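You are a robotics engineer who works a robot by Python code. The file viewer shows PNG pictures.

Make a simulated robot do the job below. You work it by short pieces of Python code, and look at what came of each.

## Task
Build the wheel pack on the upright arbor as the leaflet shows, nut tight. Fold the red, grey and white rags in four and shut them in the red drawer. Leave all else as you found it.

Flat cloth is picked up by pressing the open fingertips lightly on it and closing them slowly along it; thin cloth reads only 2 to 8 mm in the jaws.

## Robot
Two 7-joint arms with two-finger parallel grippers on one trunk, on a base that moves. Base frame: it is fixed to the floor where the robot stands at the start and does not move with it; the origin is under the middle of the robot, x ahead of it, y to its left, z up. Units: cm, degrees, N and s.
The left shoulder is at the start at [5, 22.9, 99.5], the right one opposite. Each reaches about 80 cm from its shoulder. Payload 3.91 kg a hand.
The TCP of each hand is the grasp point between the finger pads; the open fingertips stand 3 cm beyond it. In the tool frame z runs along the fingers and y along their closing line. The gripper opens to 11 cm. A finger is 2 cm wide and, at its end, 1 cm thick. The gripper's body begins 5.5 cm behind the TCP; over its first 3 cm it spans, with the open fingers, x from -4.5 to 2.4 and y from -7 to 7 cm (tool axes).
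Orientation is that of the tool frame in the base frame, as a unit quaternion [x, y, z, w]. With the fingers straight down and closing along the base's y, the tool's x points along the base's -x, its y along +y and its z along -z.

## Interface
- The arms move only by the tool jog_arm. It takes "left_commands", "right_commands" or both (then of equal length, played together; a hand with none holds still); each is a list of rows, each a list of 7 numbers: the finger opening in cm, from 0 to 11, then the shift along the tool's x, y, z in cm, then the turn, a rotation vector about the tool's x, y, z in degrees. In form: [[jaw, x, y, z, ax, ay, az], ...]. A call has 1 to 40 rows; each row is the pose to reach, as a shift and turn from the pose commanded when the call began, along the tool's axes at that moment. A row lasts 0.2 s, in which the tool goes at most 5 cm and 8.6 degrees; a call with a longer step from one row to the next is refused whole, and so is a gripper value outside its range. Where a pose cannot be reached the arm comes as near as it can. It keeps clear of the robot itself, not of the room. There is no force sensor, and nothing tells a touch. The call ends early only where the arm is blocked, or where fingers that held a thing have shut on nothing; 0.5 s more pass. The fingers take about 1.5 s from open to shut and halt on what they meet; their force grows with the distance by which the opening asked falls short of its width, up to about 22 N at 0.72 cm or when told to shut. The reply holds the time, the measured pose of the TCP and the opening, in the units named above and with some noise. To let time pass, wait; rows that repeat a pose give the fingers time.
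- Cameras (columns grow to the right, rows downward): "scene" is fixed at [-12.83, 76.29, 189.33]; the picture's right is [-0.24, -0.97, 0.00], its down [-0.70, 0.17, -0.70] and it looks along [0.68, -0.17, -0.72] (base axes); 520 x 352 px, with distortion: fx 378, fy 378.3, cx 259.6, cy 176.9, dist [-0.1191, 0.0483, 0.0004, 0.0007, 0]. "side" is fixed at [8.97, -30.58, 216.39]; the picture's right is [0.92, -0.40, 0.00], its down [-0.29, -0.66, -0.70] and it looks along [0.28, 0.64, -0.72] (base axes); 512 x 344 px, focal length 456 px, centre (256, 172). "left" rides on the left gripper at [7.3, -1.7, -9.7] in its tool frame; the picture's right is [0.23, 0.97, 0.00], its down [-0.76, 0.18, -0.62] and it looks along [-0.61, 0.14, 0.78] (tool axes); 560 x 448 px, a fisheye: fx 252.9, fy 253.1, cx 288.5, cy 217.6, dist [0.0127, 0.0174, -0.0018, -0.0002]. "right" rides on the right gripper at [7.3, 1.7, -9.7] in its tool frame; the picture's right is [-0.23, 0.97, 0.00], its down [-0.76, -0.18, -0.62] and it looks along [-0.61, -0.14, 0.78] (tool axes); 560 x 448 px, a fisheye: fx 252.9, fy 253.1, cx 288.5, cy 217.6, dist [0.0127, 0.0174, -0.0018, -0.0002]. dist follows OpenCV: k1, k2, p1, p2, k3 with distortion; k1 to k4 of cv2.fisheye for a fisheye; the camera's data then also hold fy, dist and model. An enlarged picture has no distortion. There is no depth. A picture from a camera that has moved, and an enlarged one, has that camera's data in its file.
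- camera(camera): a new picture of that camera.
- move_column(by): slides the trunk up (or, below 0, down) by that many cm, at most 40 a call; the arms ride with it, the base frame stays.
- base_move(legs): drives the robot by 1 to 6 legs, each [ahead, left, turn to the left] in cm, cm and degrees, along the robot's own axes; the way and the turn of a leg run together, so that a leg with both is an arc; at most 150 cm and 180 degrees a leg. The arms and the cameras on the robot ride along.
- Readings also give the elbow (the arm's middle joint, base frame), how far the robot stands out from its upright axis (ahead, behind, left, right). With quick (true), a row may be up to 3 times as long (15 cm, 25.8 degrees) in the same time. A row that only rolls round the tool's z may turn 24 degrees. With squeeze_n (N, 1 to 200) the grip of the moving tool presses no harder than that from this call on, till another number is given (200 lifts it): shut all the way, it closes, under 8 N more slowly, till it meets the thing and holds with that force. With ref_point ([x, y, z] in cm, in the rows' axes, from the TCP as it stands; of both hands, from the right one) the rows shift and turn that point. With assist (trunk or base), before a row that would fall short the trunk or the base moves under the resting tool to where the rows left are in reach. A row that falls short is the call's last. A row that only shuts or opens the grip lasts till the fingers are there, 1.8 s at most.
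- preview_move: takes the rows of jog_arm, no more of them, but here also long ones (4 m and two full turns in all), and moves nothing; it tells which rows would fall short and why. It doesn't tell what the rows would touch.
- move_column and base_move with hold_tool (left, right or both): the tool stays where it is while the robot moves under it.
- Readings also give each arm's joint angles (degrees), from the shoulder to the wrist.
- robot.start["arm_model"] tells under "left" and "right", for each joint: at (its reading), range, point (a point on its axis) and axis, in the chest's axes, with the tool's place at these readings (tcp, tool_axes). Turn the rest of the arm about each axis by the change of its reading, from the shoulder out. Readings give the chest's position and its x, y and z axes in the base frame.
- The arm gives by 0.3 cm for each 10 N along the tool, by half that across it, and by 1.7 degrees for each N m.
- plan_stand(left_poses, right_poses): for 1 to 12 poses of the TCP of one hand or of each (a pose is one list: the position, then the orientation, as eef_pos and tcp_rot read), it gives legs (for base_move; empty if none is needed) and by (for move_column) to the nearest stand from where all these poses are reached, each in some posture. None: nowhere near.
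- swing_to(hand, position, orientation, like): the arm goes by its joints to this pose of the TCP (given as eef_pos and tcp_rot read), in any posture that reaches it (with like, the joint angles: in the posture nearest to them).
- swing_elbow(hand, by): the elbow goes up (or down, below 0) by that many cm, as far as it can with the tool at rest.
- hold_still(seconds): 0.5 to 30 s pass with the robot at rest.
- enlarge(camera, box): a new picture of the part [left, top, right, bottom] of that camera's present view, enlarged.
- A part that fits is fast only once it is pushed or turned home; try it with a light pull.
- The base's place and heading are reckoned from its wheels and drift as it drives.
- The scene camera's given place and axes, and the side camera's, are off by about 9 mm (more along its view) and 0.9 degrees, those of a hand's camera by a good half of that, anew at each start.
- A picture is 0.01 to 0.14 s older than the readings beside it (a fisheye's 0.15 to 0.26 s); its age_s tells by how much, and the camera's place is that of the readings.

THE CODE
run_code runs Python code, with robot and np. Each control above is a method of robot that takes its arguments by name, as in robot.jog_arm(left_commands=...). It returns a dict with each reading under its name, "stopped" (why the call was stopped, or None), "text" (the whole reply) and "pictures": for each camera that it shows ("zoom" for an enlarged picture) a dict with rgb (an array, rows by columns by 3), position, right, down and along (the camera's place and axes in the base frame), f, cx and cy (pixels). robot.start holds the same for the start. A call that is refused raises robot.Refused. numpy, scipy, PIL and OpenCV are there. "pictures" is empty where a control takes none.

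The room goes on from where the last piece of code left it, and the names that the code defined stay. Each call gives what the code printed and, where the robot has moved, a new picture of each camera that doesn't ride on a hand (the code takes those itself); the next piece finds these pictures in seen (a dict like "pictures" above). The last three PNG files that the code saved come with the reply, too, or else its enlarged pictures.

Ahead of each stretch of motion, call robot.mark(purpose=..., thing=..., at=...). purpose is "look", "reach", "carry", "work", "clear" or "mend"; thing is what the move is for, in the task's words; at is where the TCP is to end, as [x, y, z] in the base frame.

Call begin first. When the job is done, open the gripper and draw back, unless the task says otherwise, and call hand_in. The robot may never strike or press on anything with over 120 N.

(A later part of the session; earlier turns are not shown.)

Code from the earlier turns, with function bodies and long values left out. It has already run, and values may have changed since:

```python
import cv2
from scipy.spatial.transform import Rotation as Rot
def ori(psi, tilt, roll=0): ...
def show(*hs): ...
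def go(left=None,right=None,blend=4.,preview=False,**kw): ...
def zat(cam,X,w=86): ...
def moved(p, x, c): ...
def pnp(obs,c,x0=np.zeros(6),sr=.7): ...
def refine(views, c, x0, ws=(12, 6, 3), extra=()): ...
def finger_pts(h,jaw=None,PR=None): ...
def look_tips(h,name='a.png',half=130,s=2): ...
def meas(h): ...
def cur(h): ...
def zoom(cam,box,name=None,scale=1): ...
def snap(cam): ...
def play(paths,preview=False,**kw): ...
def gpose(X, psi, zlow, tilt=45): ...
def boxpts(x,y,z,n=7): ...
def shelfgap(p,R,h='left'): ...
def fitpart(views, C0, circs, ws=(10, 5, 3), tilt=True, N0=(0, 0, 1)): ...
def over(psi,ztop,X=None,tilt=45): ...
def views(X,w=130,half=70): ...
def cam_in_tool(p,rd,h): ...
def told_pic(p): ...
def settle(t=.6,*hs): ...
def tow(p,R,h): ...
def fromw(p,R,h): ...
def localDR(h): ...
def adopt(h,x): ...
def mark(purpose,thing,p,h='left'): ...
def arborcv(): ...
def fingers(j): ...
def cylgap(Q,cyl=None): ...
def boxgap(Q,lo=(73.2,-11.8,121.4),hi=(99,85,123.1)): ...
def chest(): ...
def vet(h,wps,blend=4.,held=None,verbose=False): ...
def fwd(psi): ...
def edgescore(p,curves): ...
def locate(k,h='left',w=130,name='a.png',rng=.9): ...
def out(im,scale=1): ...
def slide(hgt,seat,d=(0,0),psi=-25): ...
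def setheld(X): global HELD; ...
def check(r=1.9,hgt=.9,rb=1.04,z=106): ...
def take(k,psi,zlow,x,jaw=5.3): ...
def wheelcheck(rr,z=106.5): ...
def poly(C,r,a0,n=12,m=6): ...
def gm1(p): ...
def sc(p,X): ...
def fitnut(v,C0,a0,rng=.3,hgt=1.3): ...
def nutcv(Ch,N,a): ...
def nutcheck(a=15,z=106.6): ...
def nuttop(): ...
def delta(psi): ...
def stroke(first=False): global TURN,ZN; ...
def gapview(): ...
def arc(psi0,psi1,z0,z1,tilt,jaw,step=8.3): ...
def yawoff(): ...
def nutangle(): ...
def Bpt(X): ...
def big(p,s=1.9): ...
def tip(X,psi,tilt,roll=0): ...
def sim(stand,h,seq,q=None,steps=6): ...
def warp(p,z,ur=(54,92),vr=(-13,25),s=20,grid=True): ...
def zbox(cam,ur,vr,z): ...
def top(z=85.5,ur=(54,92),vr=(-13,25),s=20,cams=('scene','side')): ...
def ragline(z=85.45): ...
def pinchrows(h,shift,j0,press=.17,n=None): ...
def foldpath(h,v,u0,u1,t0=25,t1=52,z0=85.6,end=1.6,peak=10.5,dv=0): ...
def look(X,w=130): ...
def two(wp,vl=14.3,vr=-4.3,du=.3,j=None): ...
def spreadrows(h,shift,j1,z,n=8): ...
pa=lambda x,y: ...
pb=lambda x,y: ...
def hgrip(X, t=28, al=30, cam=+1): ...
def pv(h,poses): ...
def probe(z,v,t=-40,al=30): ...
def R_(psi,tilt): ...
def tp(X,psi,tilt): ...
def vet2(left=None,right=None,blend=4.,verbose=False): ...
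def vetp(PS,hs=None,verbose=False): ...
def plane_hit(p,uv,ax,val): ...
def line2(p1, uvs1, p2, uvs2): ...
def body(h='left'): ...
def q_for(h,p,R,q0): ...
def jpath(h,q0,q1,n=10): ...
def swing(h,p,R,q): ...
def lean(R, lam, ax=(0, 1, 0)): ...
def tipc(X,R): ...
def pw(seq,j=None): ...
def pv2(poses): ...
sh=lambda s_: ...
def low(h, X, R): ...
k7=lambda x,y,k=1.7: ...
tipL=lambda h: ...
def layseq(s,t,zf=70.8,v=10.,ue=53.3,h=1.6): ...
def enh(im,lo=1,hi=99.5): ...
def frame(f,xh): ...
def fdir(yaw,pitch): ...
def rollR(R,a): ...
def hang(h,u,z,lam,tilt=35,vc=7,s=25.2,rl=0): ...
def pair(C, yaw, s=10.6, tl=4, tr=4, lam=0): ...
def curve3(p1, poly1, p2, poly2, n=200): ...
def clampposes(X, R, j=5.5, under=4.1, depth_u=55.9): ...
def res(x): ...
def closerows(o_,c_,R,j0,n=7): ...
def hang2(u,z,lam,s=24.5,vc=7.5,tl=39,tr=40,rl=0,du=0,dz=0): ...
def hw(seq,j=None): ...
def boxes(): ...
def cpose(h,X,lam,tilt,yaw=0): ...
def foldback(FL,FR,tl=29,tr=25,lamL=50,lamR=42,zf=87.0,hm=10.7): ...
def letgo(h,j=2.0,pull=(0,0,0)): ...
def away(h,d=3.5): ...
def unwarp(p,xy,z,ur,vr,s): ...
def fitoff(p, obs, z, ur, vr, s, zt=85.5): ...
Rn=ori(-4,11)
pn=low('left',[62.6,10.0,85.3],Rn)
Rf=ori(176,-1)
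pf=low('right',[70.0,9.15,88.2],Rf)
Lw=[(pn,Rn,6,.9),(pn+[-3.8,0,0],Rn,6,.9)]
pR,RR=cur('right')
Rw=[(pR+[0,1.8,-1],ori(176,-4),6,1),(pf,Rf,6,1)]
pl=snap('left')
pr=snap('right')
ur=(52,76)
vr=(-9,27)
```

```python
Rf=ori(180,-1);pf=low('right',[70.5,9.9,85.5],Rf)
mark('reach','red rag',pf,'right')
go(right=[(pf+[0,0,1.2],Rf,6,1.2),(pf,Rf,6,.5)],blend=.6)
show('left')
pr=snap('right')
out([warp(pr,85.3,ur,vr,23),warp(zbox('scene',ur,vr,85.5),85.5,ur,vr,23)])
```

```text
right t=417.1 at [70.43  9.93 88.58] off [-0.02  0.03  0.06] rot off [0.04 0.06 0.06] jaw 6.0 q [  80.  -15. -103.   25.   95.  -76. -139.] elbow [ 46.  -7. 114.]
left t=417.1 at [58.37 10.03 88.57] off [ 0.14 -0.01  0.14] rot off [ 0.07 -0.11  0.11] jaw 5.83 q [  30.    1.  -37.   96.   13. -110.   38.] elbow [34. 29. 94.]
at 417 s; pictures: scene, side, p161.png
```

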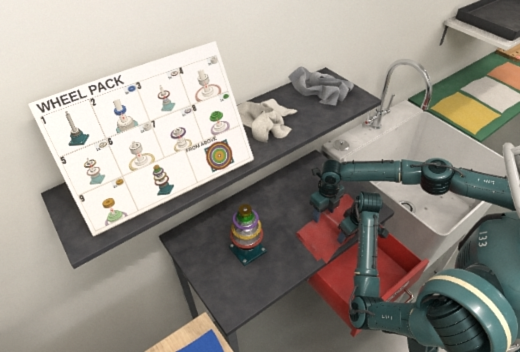

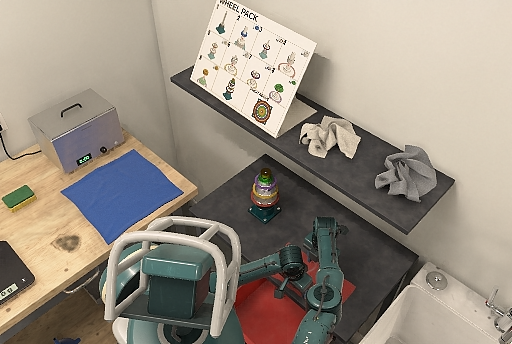

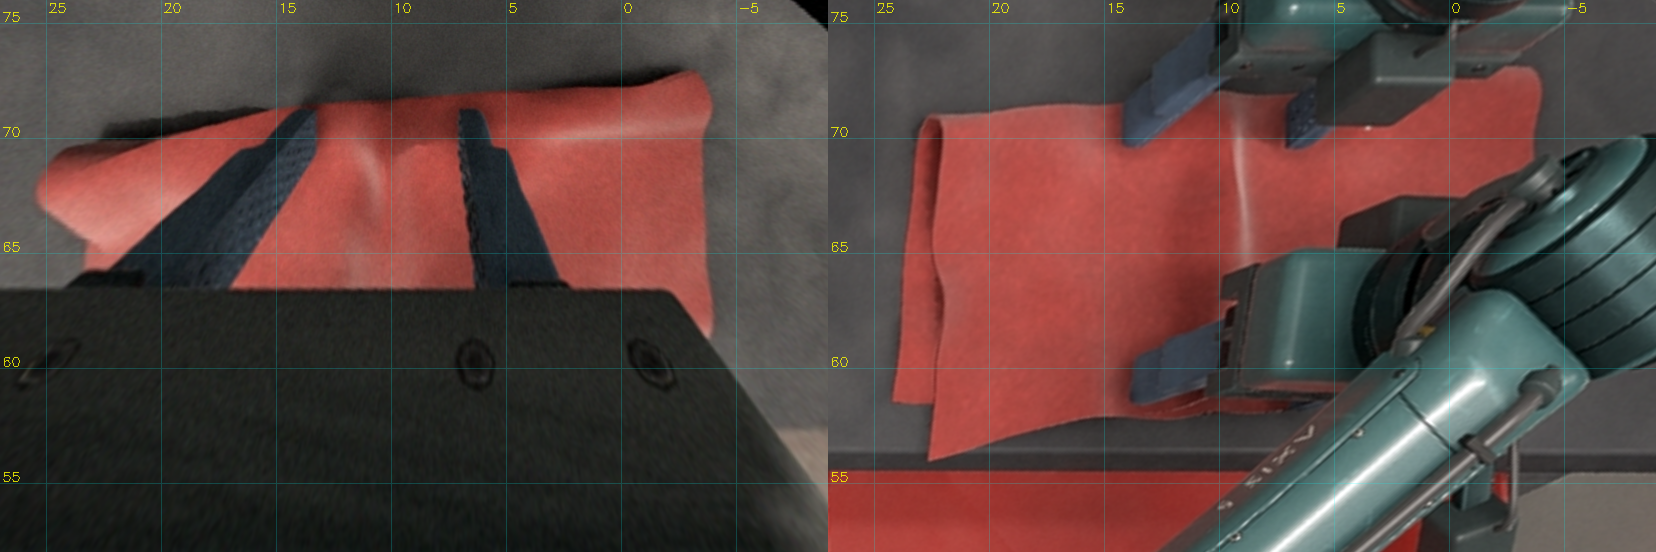

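```python
mark('work','red rag',cur('left')[0],'left')
Lp=pinchrows('left',(0,0),5.9,press=.2,n=14);Rp=pinchrows('right',(0,0),6,press=.27,n=14)
Lp=[(Lp[0][0],Lp[0][1],6)]*2+Lp;Rp=[(Rp[0][0],Rp[0][1],6)]*2+Rp
play({'left':Lp,'right':Rp});show('left','right')
pl=snap('left');pr=snap('right')
out([warp(pl,85.0,ur,vr,23),warp(pr,85.3,ur,vr,23),warp(zbox('scene',ur,vr,85.5),85.5,ur,vr,23),warp(zbox('side',ur,vr,85.5),85.5,ur,vr,23)])
out([big(pl,1.5),big(pr,1.5)])
```

```text
left t=433.0 at [58.27 10.07 88.53] off [0.04 0.03 0.16] rot off [ 0.16 -0.35 -0.24] jaw 1.01 q [  30.    1.  -37.   96.   13. -110.   38.] elbow [34. 29. 94.]
right t=433.0 at [70.48  9.92 88.56] off [0.03 0.02 0.25] rot off [ 0.27  0.01 -0.05] jaw 0.74 q [  80.  -15. -103.   25.   94.  -76. -139.] elbow [ 46.  -6. 114.]
at 433 s; pictures: scene, side, p162.png, p163.png
```

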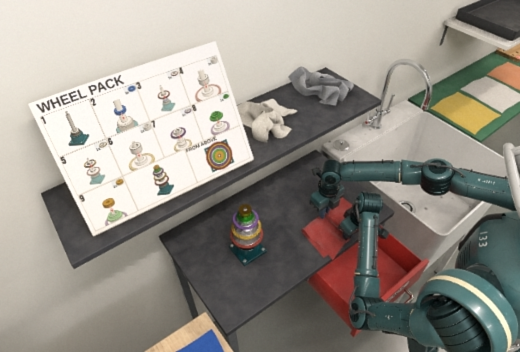

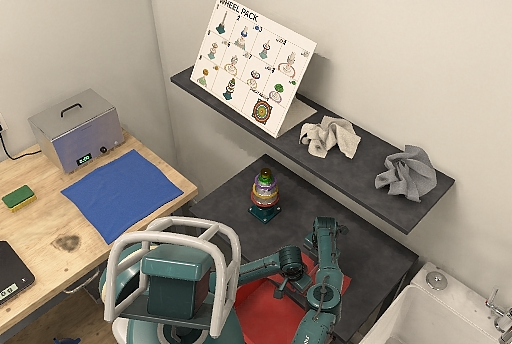

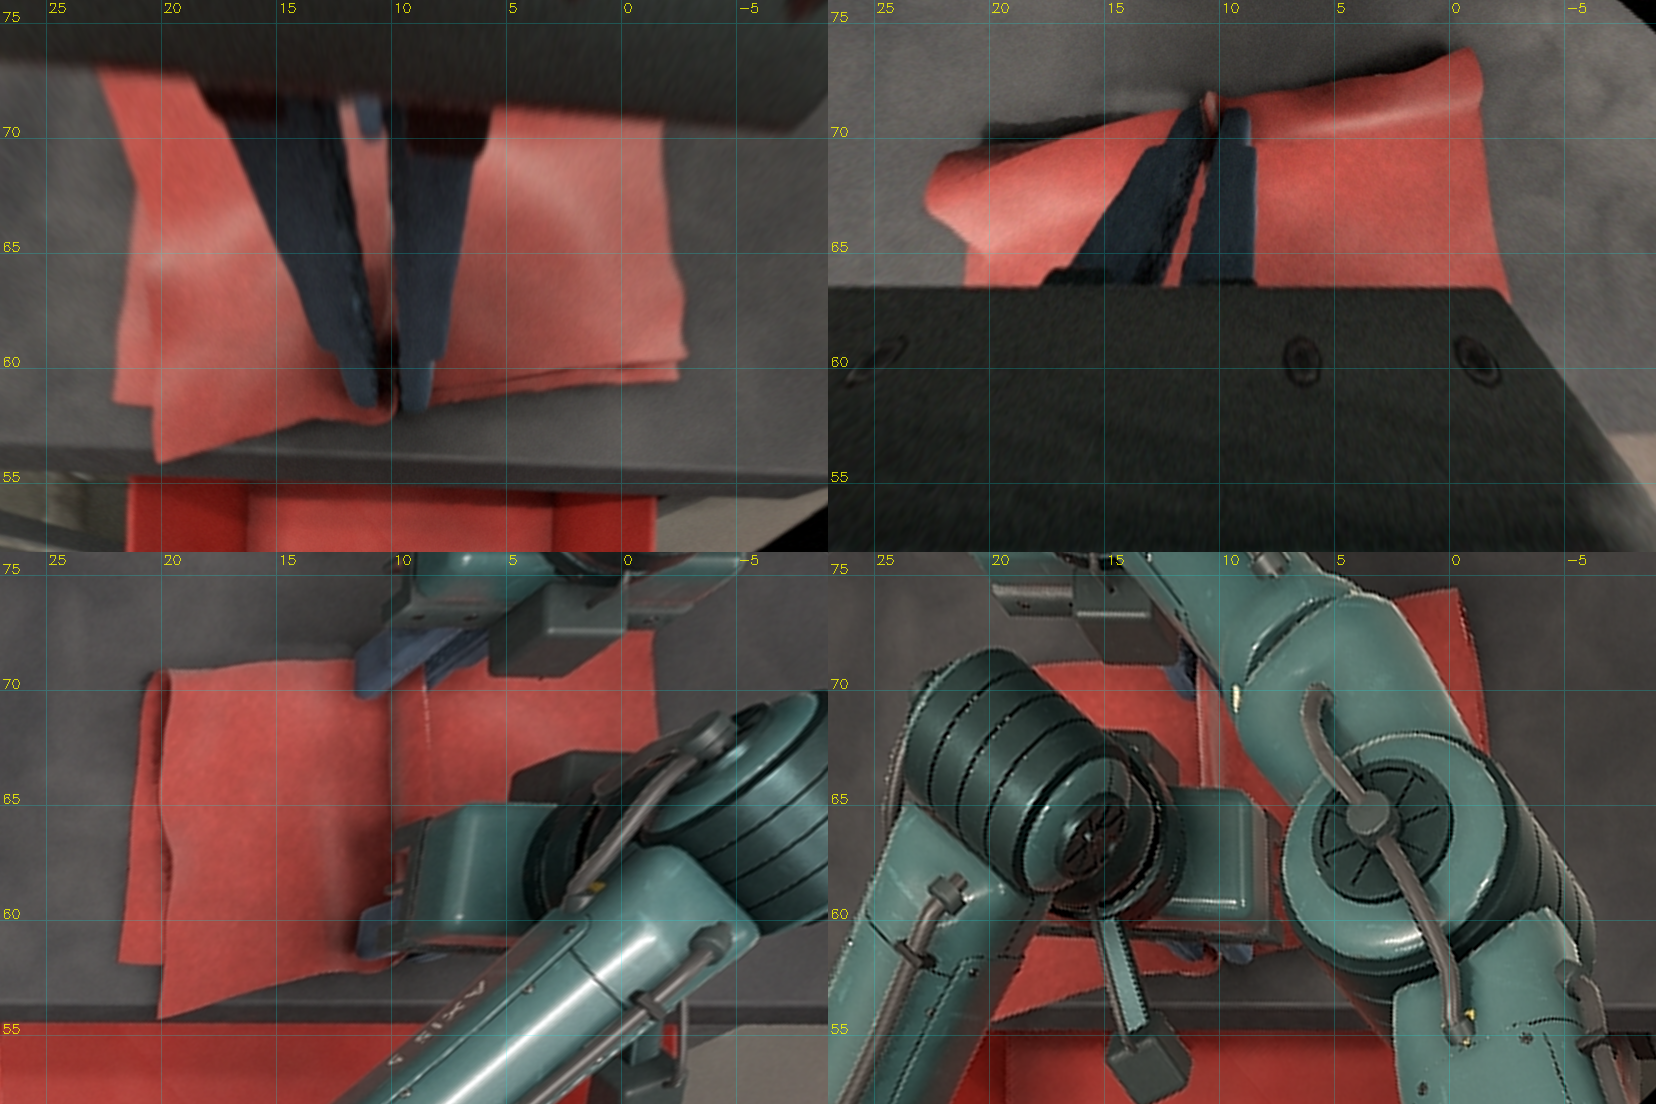

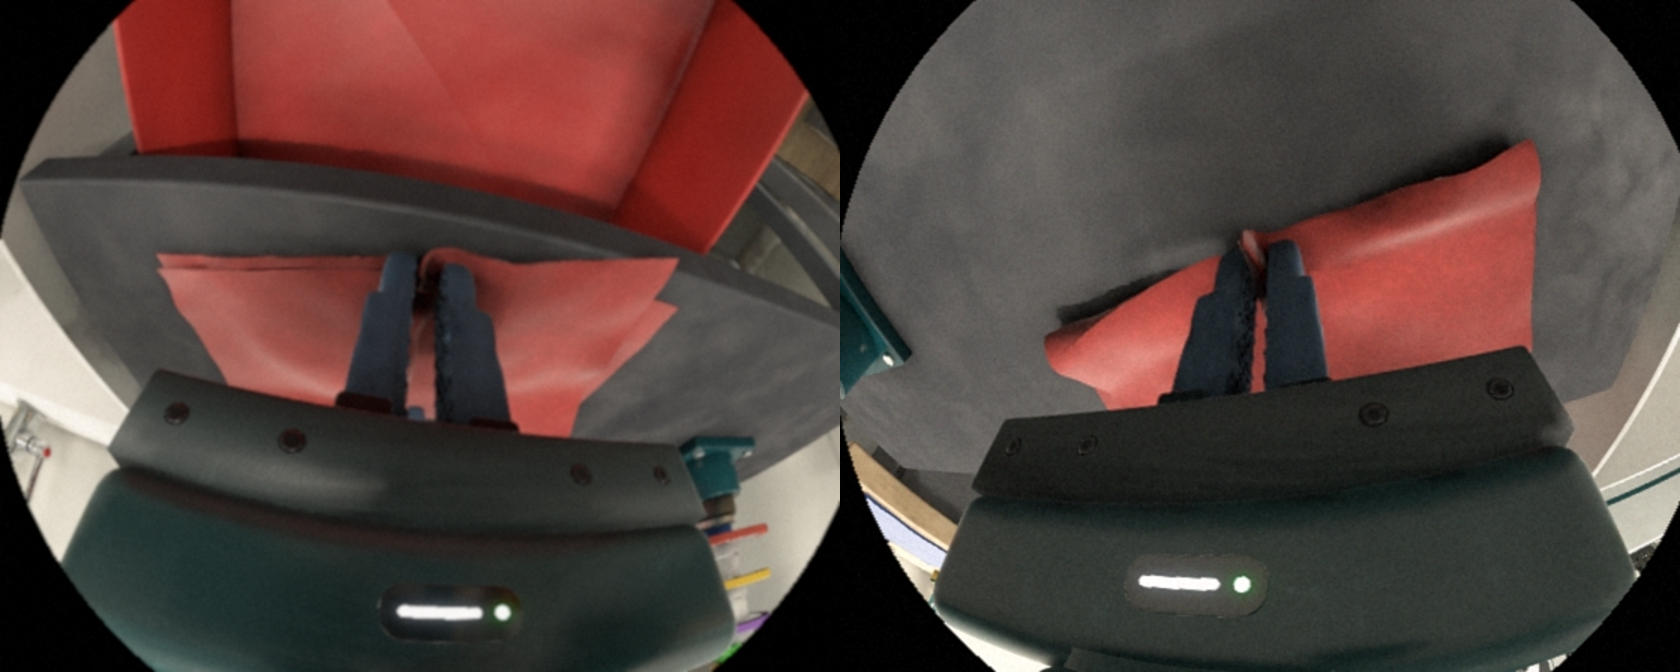

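```python
zl=zoom('left',[225,140,345,236]);zr=zoom('right',[225,135,345,231])
out([big(enh(zl['rgb']) if False else zl,1.5),big(zr,1.5)])
im=zl['rgb'].astype(float)/255;g=(np.clip(im*2.2,0,1)**.6*255).astype(np.uint8)
im2=zr['rgb'].astype(float)/255;g2=(np.clip(im2*2.2,0,1)**.6*255).astype(np.uint8)
out([cv2.resize(g,None,fx=1.5,fy=1.5),cv2.resize(g2,None,fx=1.5,fy=1.5)])
```

```text
at 433 s; pictures: p164.png, p165.png
```

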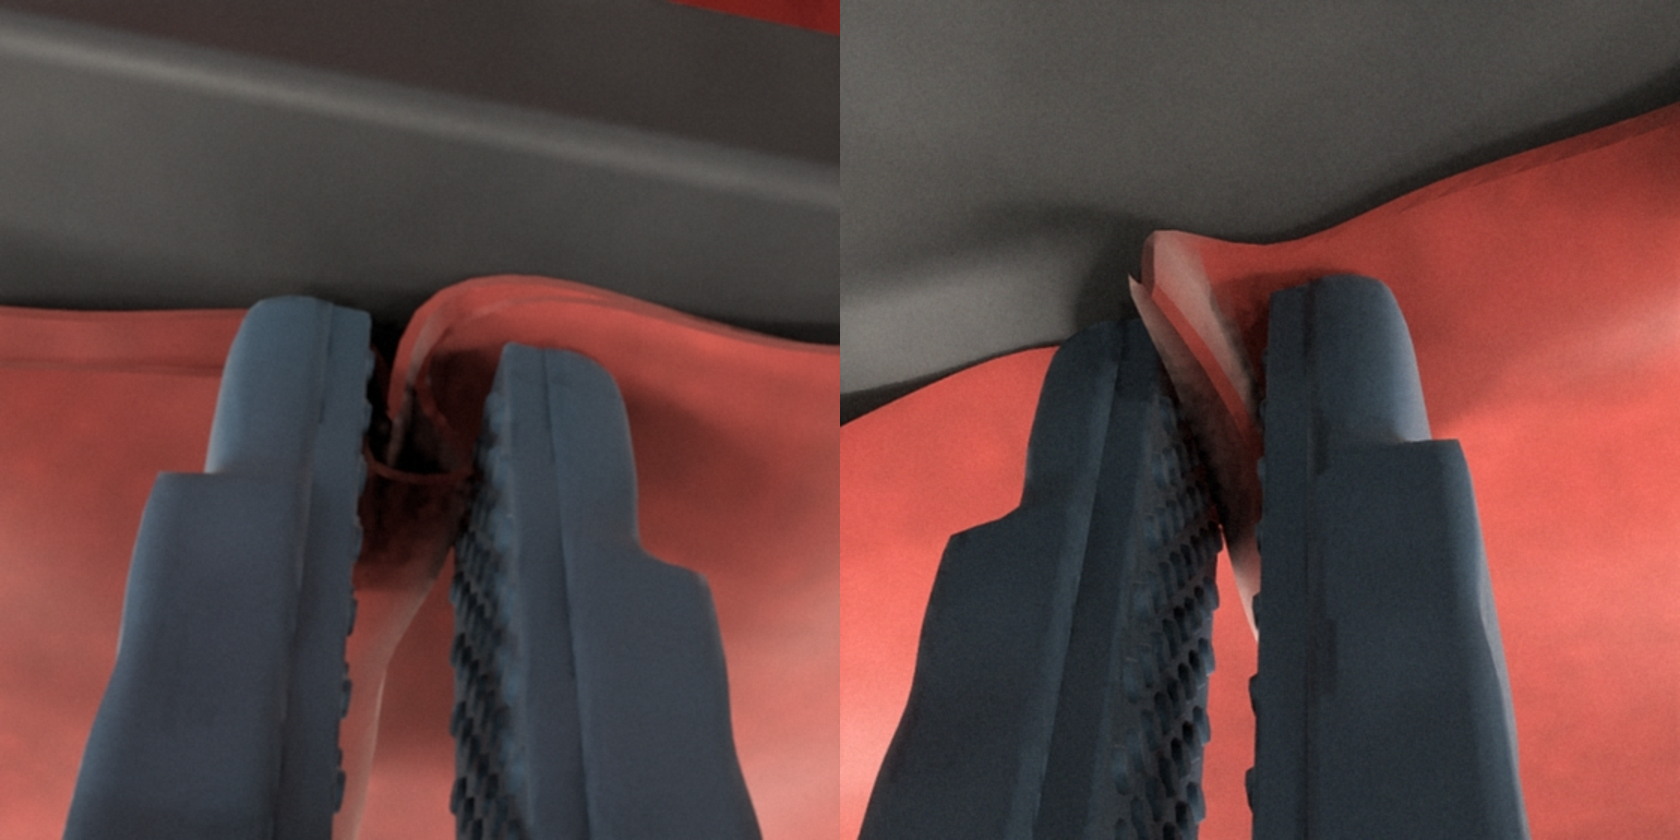

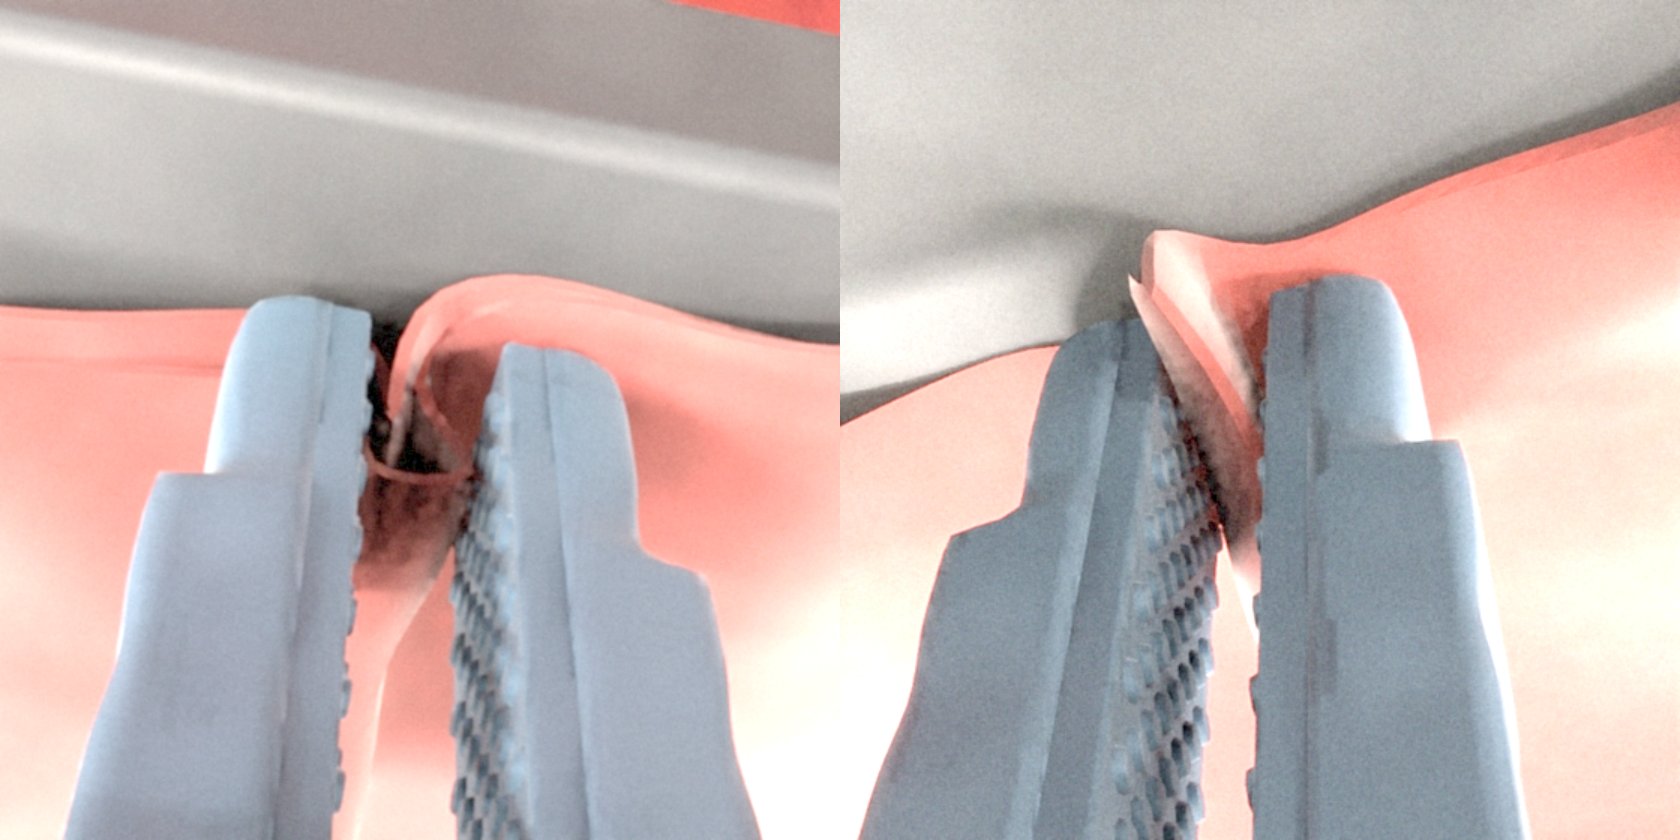

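```python
pL,RL=cur('left');pR,RR=cur('right')
play({'left':[(pL+[0,0,.08*k],RL,0) for k in(1,2,3)],'right':[(pR+[0,0,.1*k],RR,0) for k in(1,2,3)]});show('left','right')
zl=zoom('left',[225,140,345,236]);zr=zoom('right',[225,135,345,231])
br=lambda z,s=1.4:cv2.resize((np.clip(z['rgb'].astype(float)/255*1.6,0,1)**.7*255).astype(np.uint8),None,fx=s,fy=s)
out([br(zl),br(zr)])
```

```text
left t=433.9 at [58.29 10.08 88.57] off [ 0.06  0.04 -0.04] rot off [ 0.1  -0.1  -0.14] jaw 1.01 q [  30.    1.  -37.   97.   13. -110.   38.] elbow [34. 29. 94.]
right t=433.9 at [70.45  9.9  88.63] off [0.   0.   0.02] rot off [ 0.18  0.15 -0.05] jaw 0.67 q [  80.  -15. -103.   26.   94.  -76. -139.] elbow [ 46.  -7. 114.]
at 434 s; pictures: scene, side, p166.png
```

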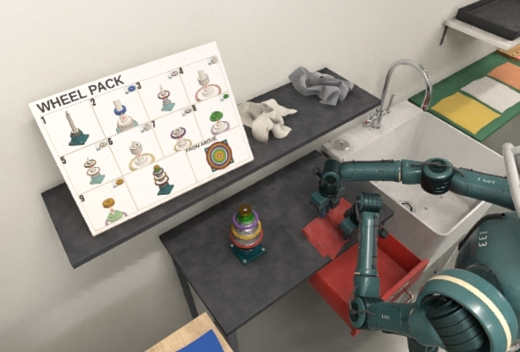

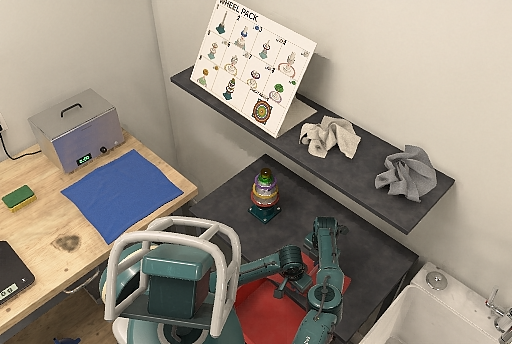

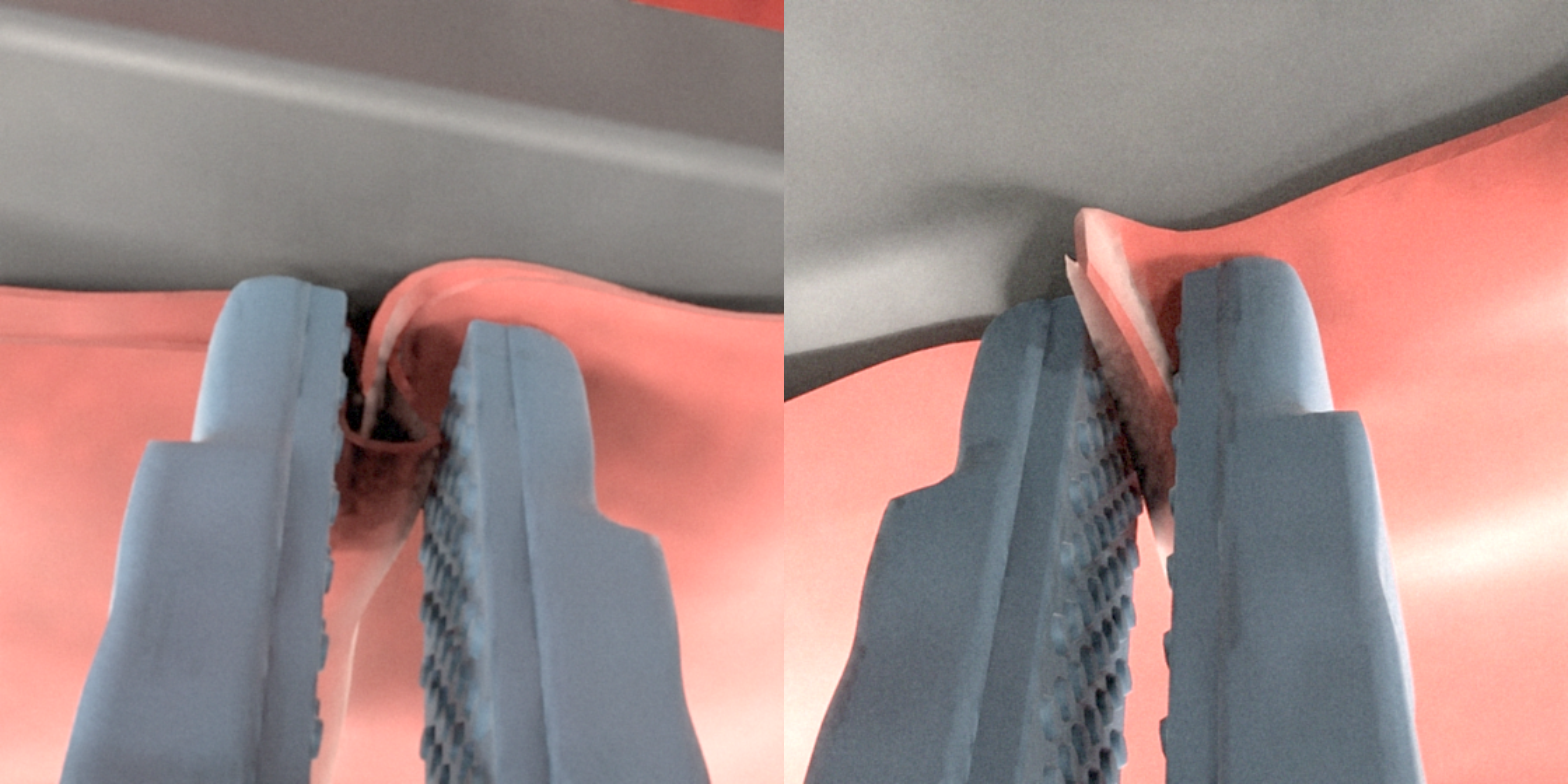

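```python
pL,RL=cur('left')
mark('mend','red rag',pL+[.5,0,0],'left')
Rn2=Rot.from_euler('x',.8,degrees=True).as_matrix()@ori(-3,9)
print(Rn2[:,1])
a=low('left',tipL('left')*[1,1,0]+[.5,-.95,85.22],Rn2)
rows=[(pL+[0,-.4,.25],RL,1.8),((pL+a)/2+[0,-.3,.45],Rn2,2.6),(a+[0,0,.45],Rn2,2.95),(a+[0,0,.15],Rn2,2.95),(a,Rn2,2.95),(a+[0,.02,0],Rn2,2.95)]
play({'left':rows});show('left')
zl=zoom('left',[205,130,365,258]);pl=snap('left')
out([br(zl),warp(pl,85.0,ur,vr,23)])
```

```text
[0.05 1.   0.01]
left t=435.2 at [58.86  9.04 88.54] off [ 0.03 -0.01  0.2 ] rot off [ 0.12 -0.33 -0.17] jaw 2.93 q [  32.   -1.  -37.   92.   13. -111.   38.] elbow [35. 28. 95.]
at 435 s; pictures: scene, side, p167.png
```

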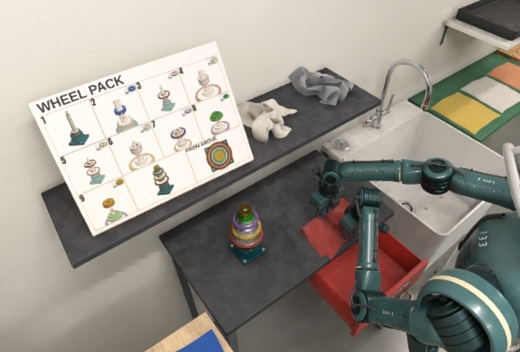

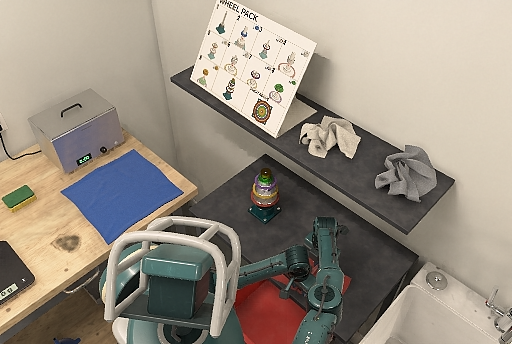

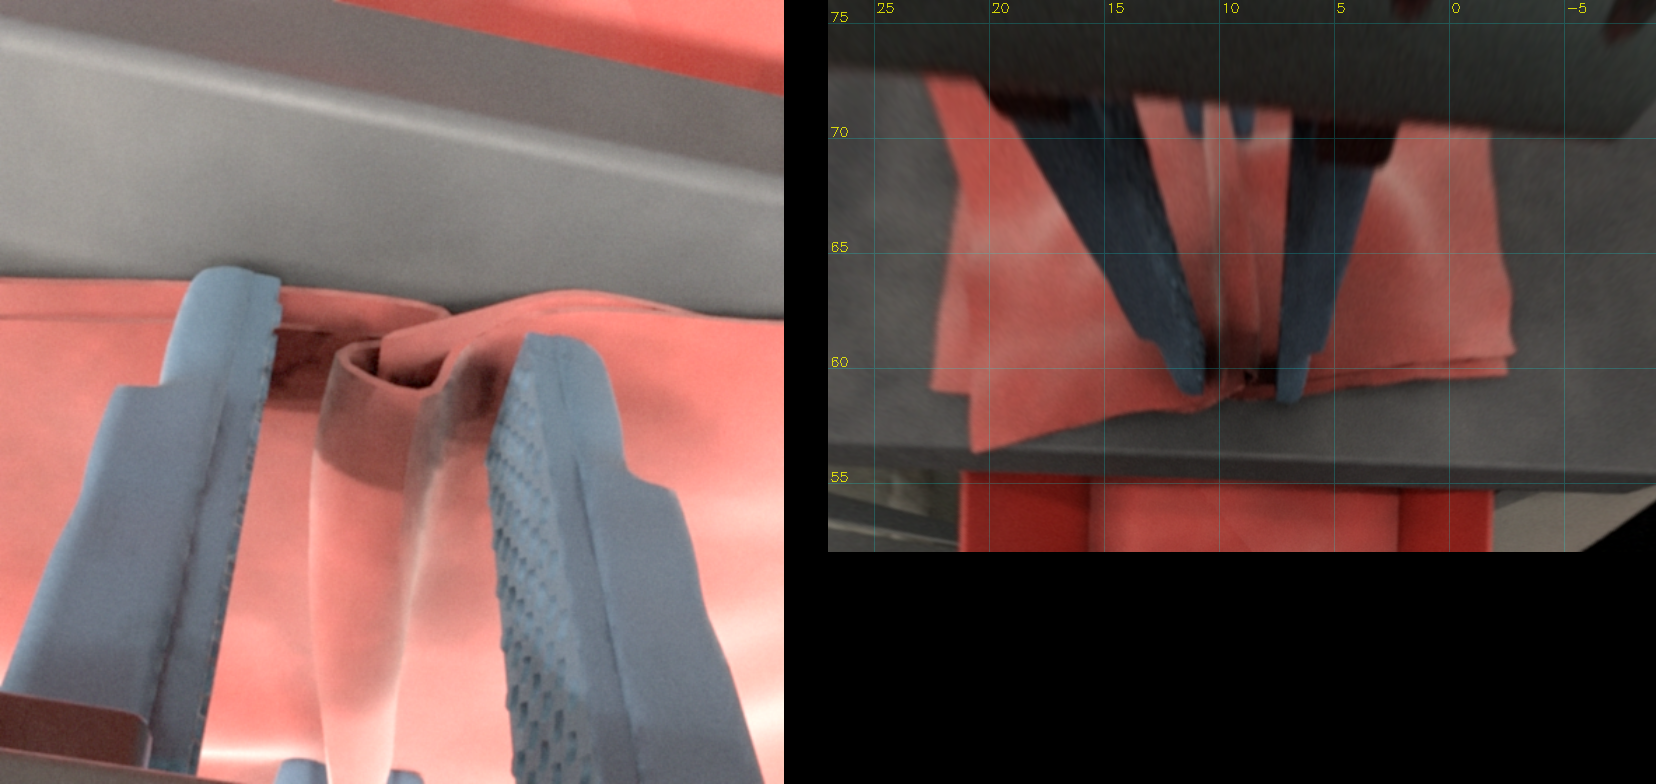

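```python
pL,RL=cur('left')
js=[2.5,2.1,1.7,1.25,0,0]
rows=[(pL+[0,(2.95-max(j,.4))/2,.02*k],RL,j) for k,j in enumerate(js)]
play({'left':rows});show('left','right')
zl=zoom('left',[215,140,355,252]);pl=snap('left')
out([br(zl),warp(pl,85.0,ur,vr,23)])
```

```text
left t=436.6 at [58.92 10.25 88.55] off [ 0.09 -0.07  0.11] rot off [-0.08 -0.16 -0.07] jaw 0.41 q [  31.    1.  -36.   94.   14. -111.   37.] elbow [35. 29. 94.]
right t=436.6 at [70.47  9.9  88.62] off [0.03 0.   0.01] rot off [ 0.27  0.01 -0.05] jaw 0.65 q [  80.  -15. -103.   26.   94.  -76. -139.] elbow [ 46.  -7. 114.]
at 437 s; pictures: scene, side, p168.png
```

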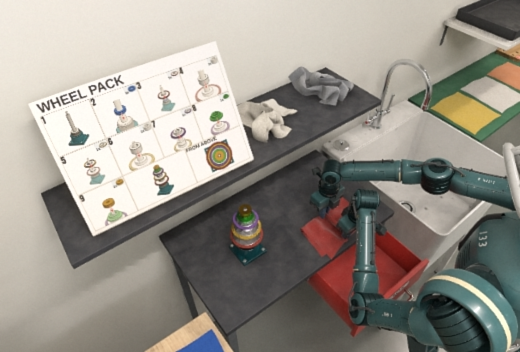

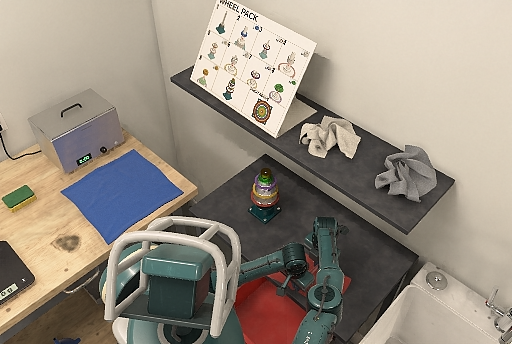

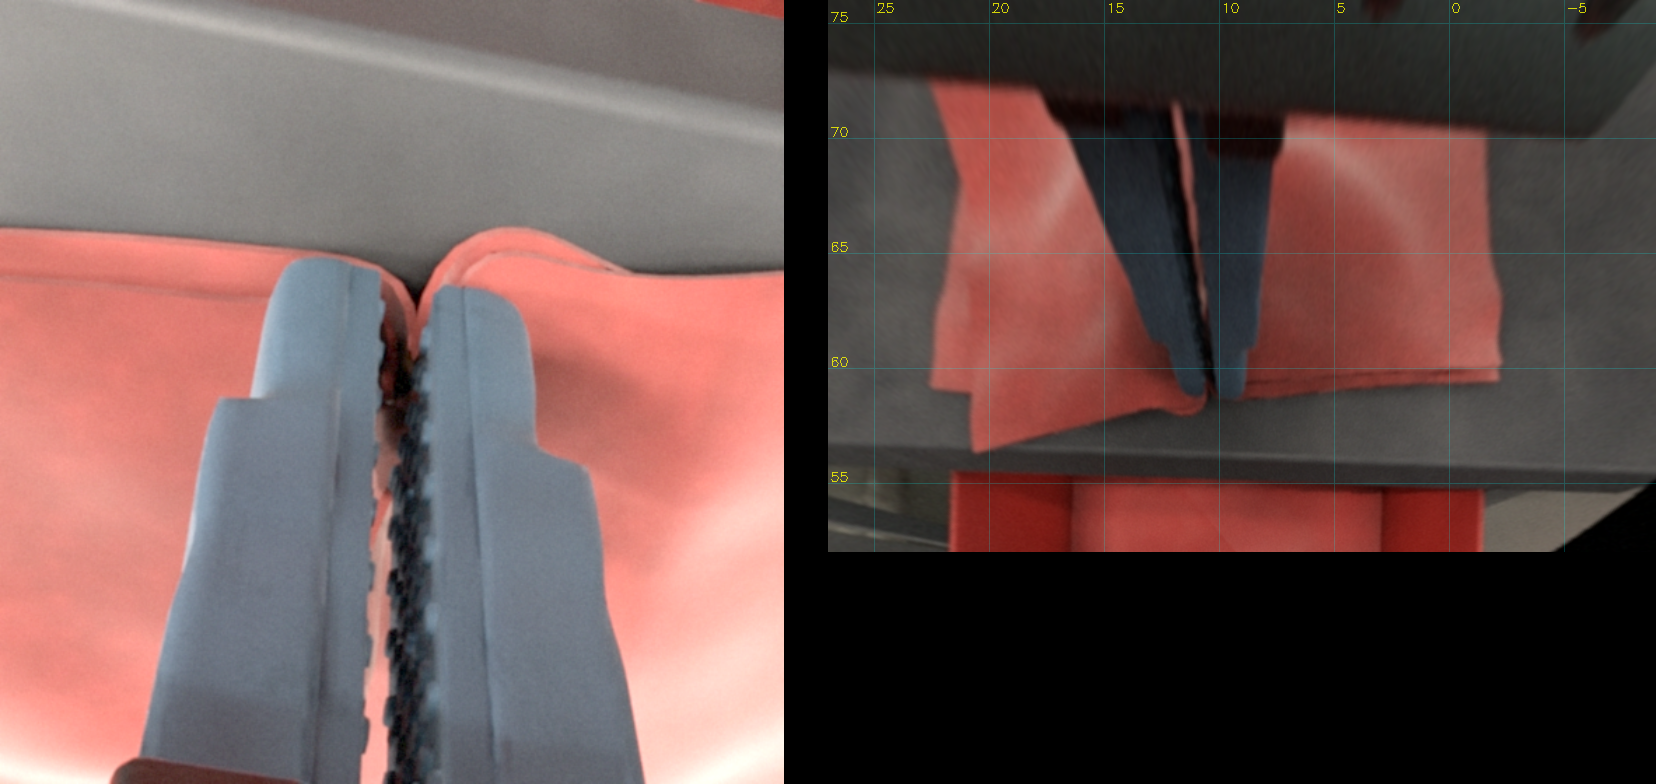

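```python
pL,RL=cur('left');pR,RR=cur('right')
print(tipL('left'),tipL('right'))
mark('work','red rag',pL+[-1,0,6],'left')
go(left=[(pL+[-.9,0,6],RL,0,1.3)],right=[(pR+[-.7,0,6],RR,0,1.3)])
pl=snap('left');pr=snap('right')
out([big(pl,1.5),big(pr,1.5)])
look((64,10,88),150)
```

```text
[59.3  10.35 85.48] [70.5   9.9  85.61]
left t=438.1 at [58.02 10.38 94.42] off [ 0.09  0.05 -0.02] rot off [-0.02 -0.3   0.18] jaw 0.36 q [  45.   10.  -48.  100.   36. -115.   55.] elbow [40. 33. 99.]
right t=438.1 at [69.64  9.9  94.53] off [-0.11 -0.   -0.08] rot off [ 0.09  0.28 -0.05] jaw 0.31 q [  88.   -9. -104.   40.   99.  -80. -132.] elbow [ 48. -10. 118.]
at 438 s; pictures: scene, side, p169.png, p170.png
```

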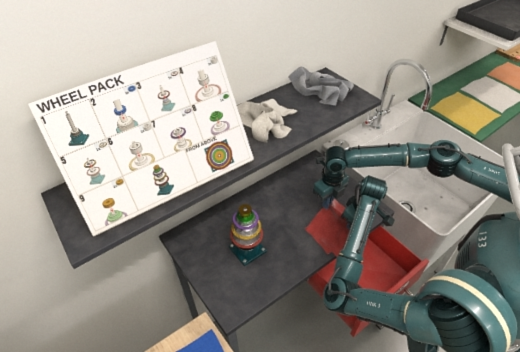

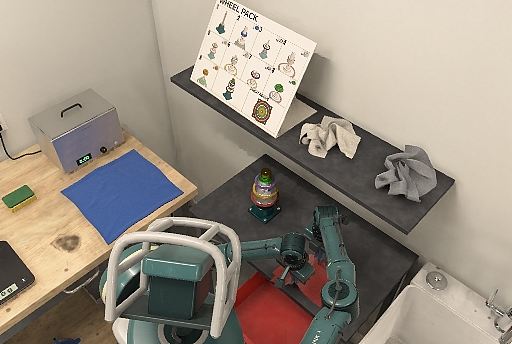

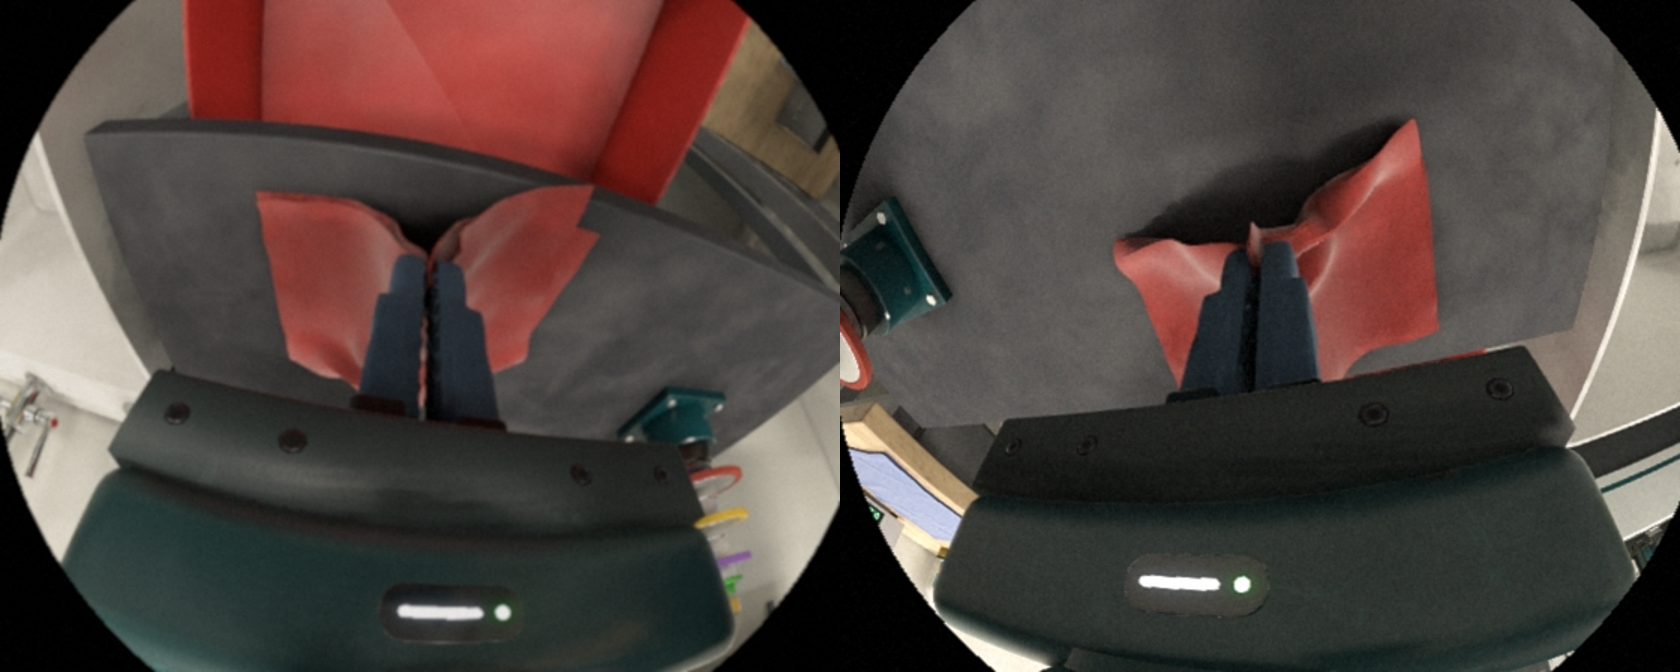

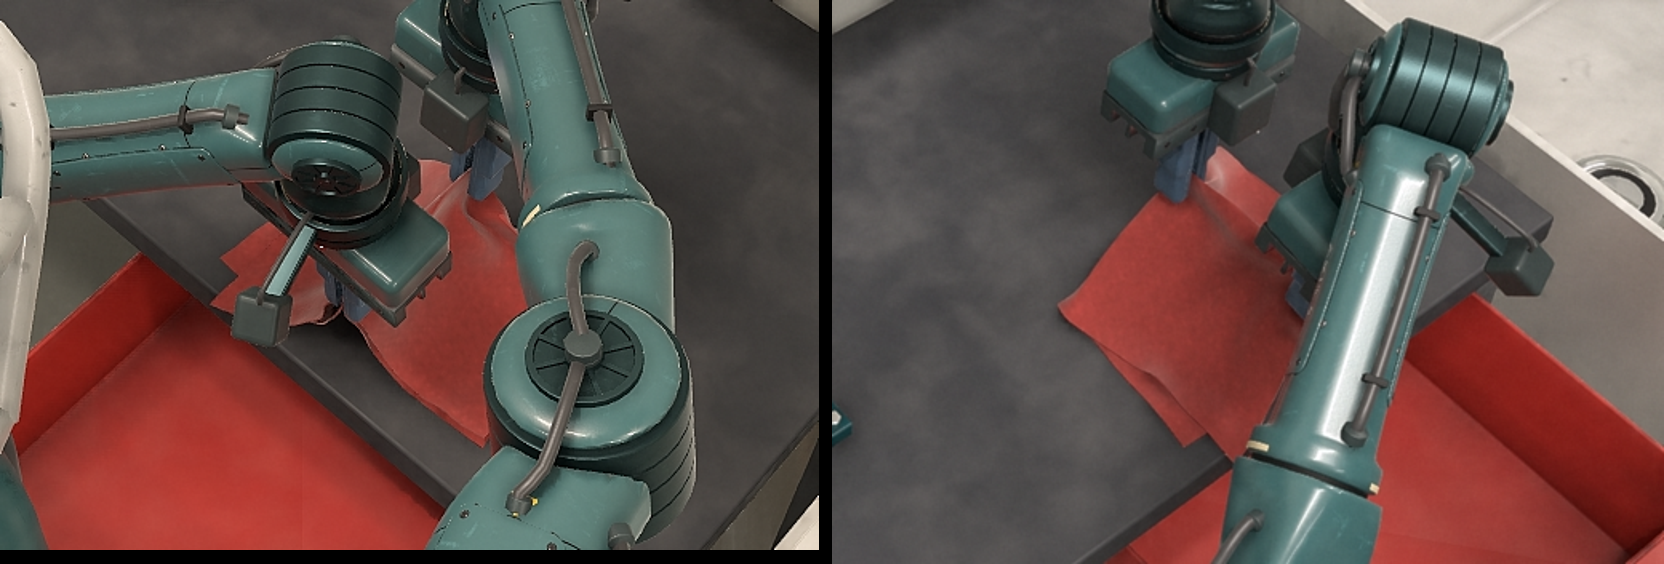

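```python
s=11.1
carry=[(((63.0,10.0,95.2),-4,11.25,15,-4,0),2.2),(((58.5,9.5,100),-14,s,14,-3,0),2.4),(((52.5,9.5,100),-44,s,8,1,0),2.4),(((45,10,99),-78,s,3,2,0),2.4),(((42,10,97),-90,s,2,2,0),2.0)]
Lw,Rw=pw(carry,0)
vet2(Lw,Rw,blend=3)
for s2,t2 in((10.9,1.5),(10.6,2.5),(10.3,3.5)):
    L2,R2=pw(carry+layseq(s2,t2),0)
    print(s2,t2);vet2(L2,R2,blend=3)
go(Lw,Rw,blend=3,preview=True)
```

```text
left 24 rows {'ik': (-0.1, 0)} q range [  48.   12.  -63.  102.   39. -114.    5.] [  62.   32.  -51.  134.   78. -112.   66.]
right 24 rows {'ik': (-0.0, 23), 'shelf': (2.6, 1)} q range [  90.   -7. -108.   44.   98.  -82. -128.] [ 109.   18. -102.  124.  104.  -68.   14.]
hand-hand 2.3 at row 0
10.9 1.5
left 50 rows {'ik': (-0.1, 0), 'table': (1.0, 49), 'front.f': (2.5, 34), 'sideL': (1.4, 49)} q range [  40.   12.  -83.  102.   25. -114.  -15.] [ 62.  34. -51. 134.  87. -74.  66.]
right 50 rows {'ik': (-0.0, 49), 'table': (1.0, 49), 'shelf': (2.6, 1), 'front.f': (2.5, 34), 'sideR': (1.4, 49)} q range [  81.   -7. -133.   44.   48.  -82. -128.] [ 109.   18. -102.  124.  109.  -52.   27.]
hand-hand 2.4 at row 0
10.6 2.5
left 50 rows {'ik': (-0.1, 0), 'table': (1.0, 49), 'front.f': (2.5, 34), 'sideL': (1.2, 49)} q range [  39.   12.  -82.  102.   25. -114.  -16.] [ 62.  34. -51. 134.  87. -73.  66.]
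right 50 rows {'ik': (-0.0, 49), 'table': (1.0, 49), 'shelf': (2.6, 1), 'front.f': (2.5, 34), 'sideR': (1.2, 49)} q range [  80.   -7. -132.   44.   47.  -82. -128.] [ 109.   18. -102.  124.  109.  -52.   27.]
hand-hand 2.4 at row 0
10.3 3.5
left 50 rows {'ik': (-0.1, 0), 'table': (1.0, 49), 'front.f': (2.5, 34), 'sideL': (1.1, 49)} q range [  39.   12.  -81.  102.   25. -114.  -16.] [ 62.  35. -51. 134.  87. -72.  66.]
right 50 rows {'ik': (-0.0, 49), 'table': (1.0, 49), 'shelf': (2.6, 1), 'front.f': (2.5, 34), 'sideR': (1.1, 49)} q range [  80.   -7. -132.   44.   46.  -82. -128.] [ 109.   18. -102.  124.  108.  -51.   26.]
hand-hand 2.4 at row 0
every row is in reach
at 438 s; pictures: scene, side
```

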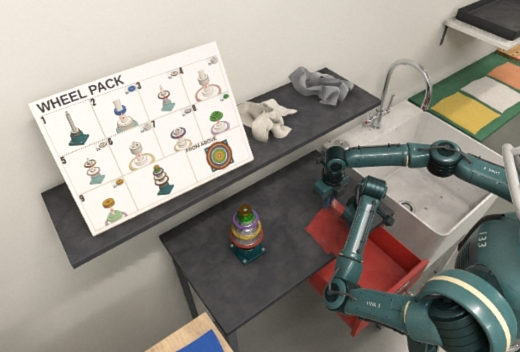

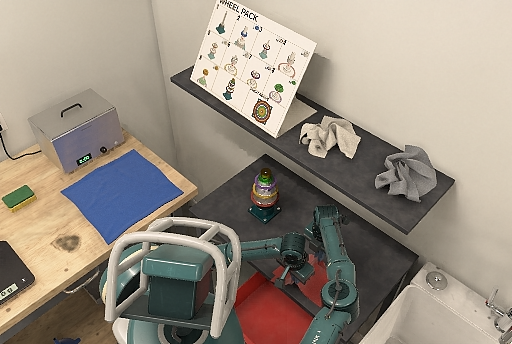

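```python
mark('carry','red rag',Lw[-1][0],'left')
go(Lw,Rw,blend=3)
look((42,10,90),130)
pl=snap('left');pr=snap('right')
out([big(pl,1.5),big(pr,1.5)])
```

```text
left t=443.5 at [42.11 15.7  99.97] off [ 0.11  0.04 -0.03] rot off [-0.22  0.07 -0.02] jaw 0.36 q [ 74.  36. -78. 134.  82. -98.   7.] elbow [ 43.  46. 113.]
right t=443.5 at [ 42.09   4.23 100.  ] off [ 0.09 -0.11  0.  ] rot off [-0.03 -0.07  0.1 ] jaw 0.31 q [ 108.   16. -108.  124.   98.  -68.   14.] elbow [ 46. -23. 129.]
at 444 s; pictures: scene, side, p171.png, p172.png
```

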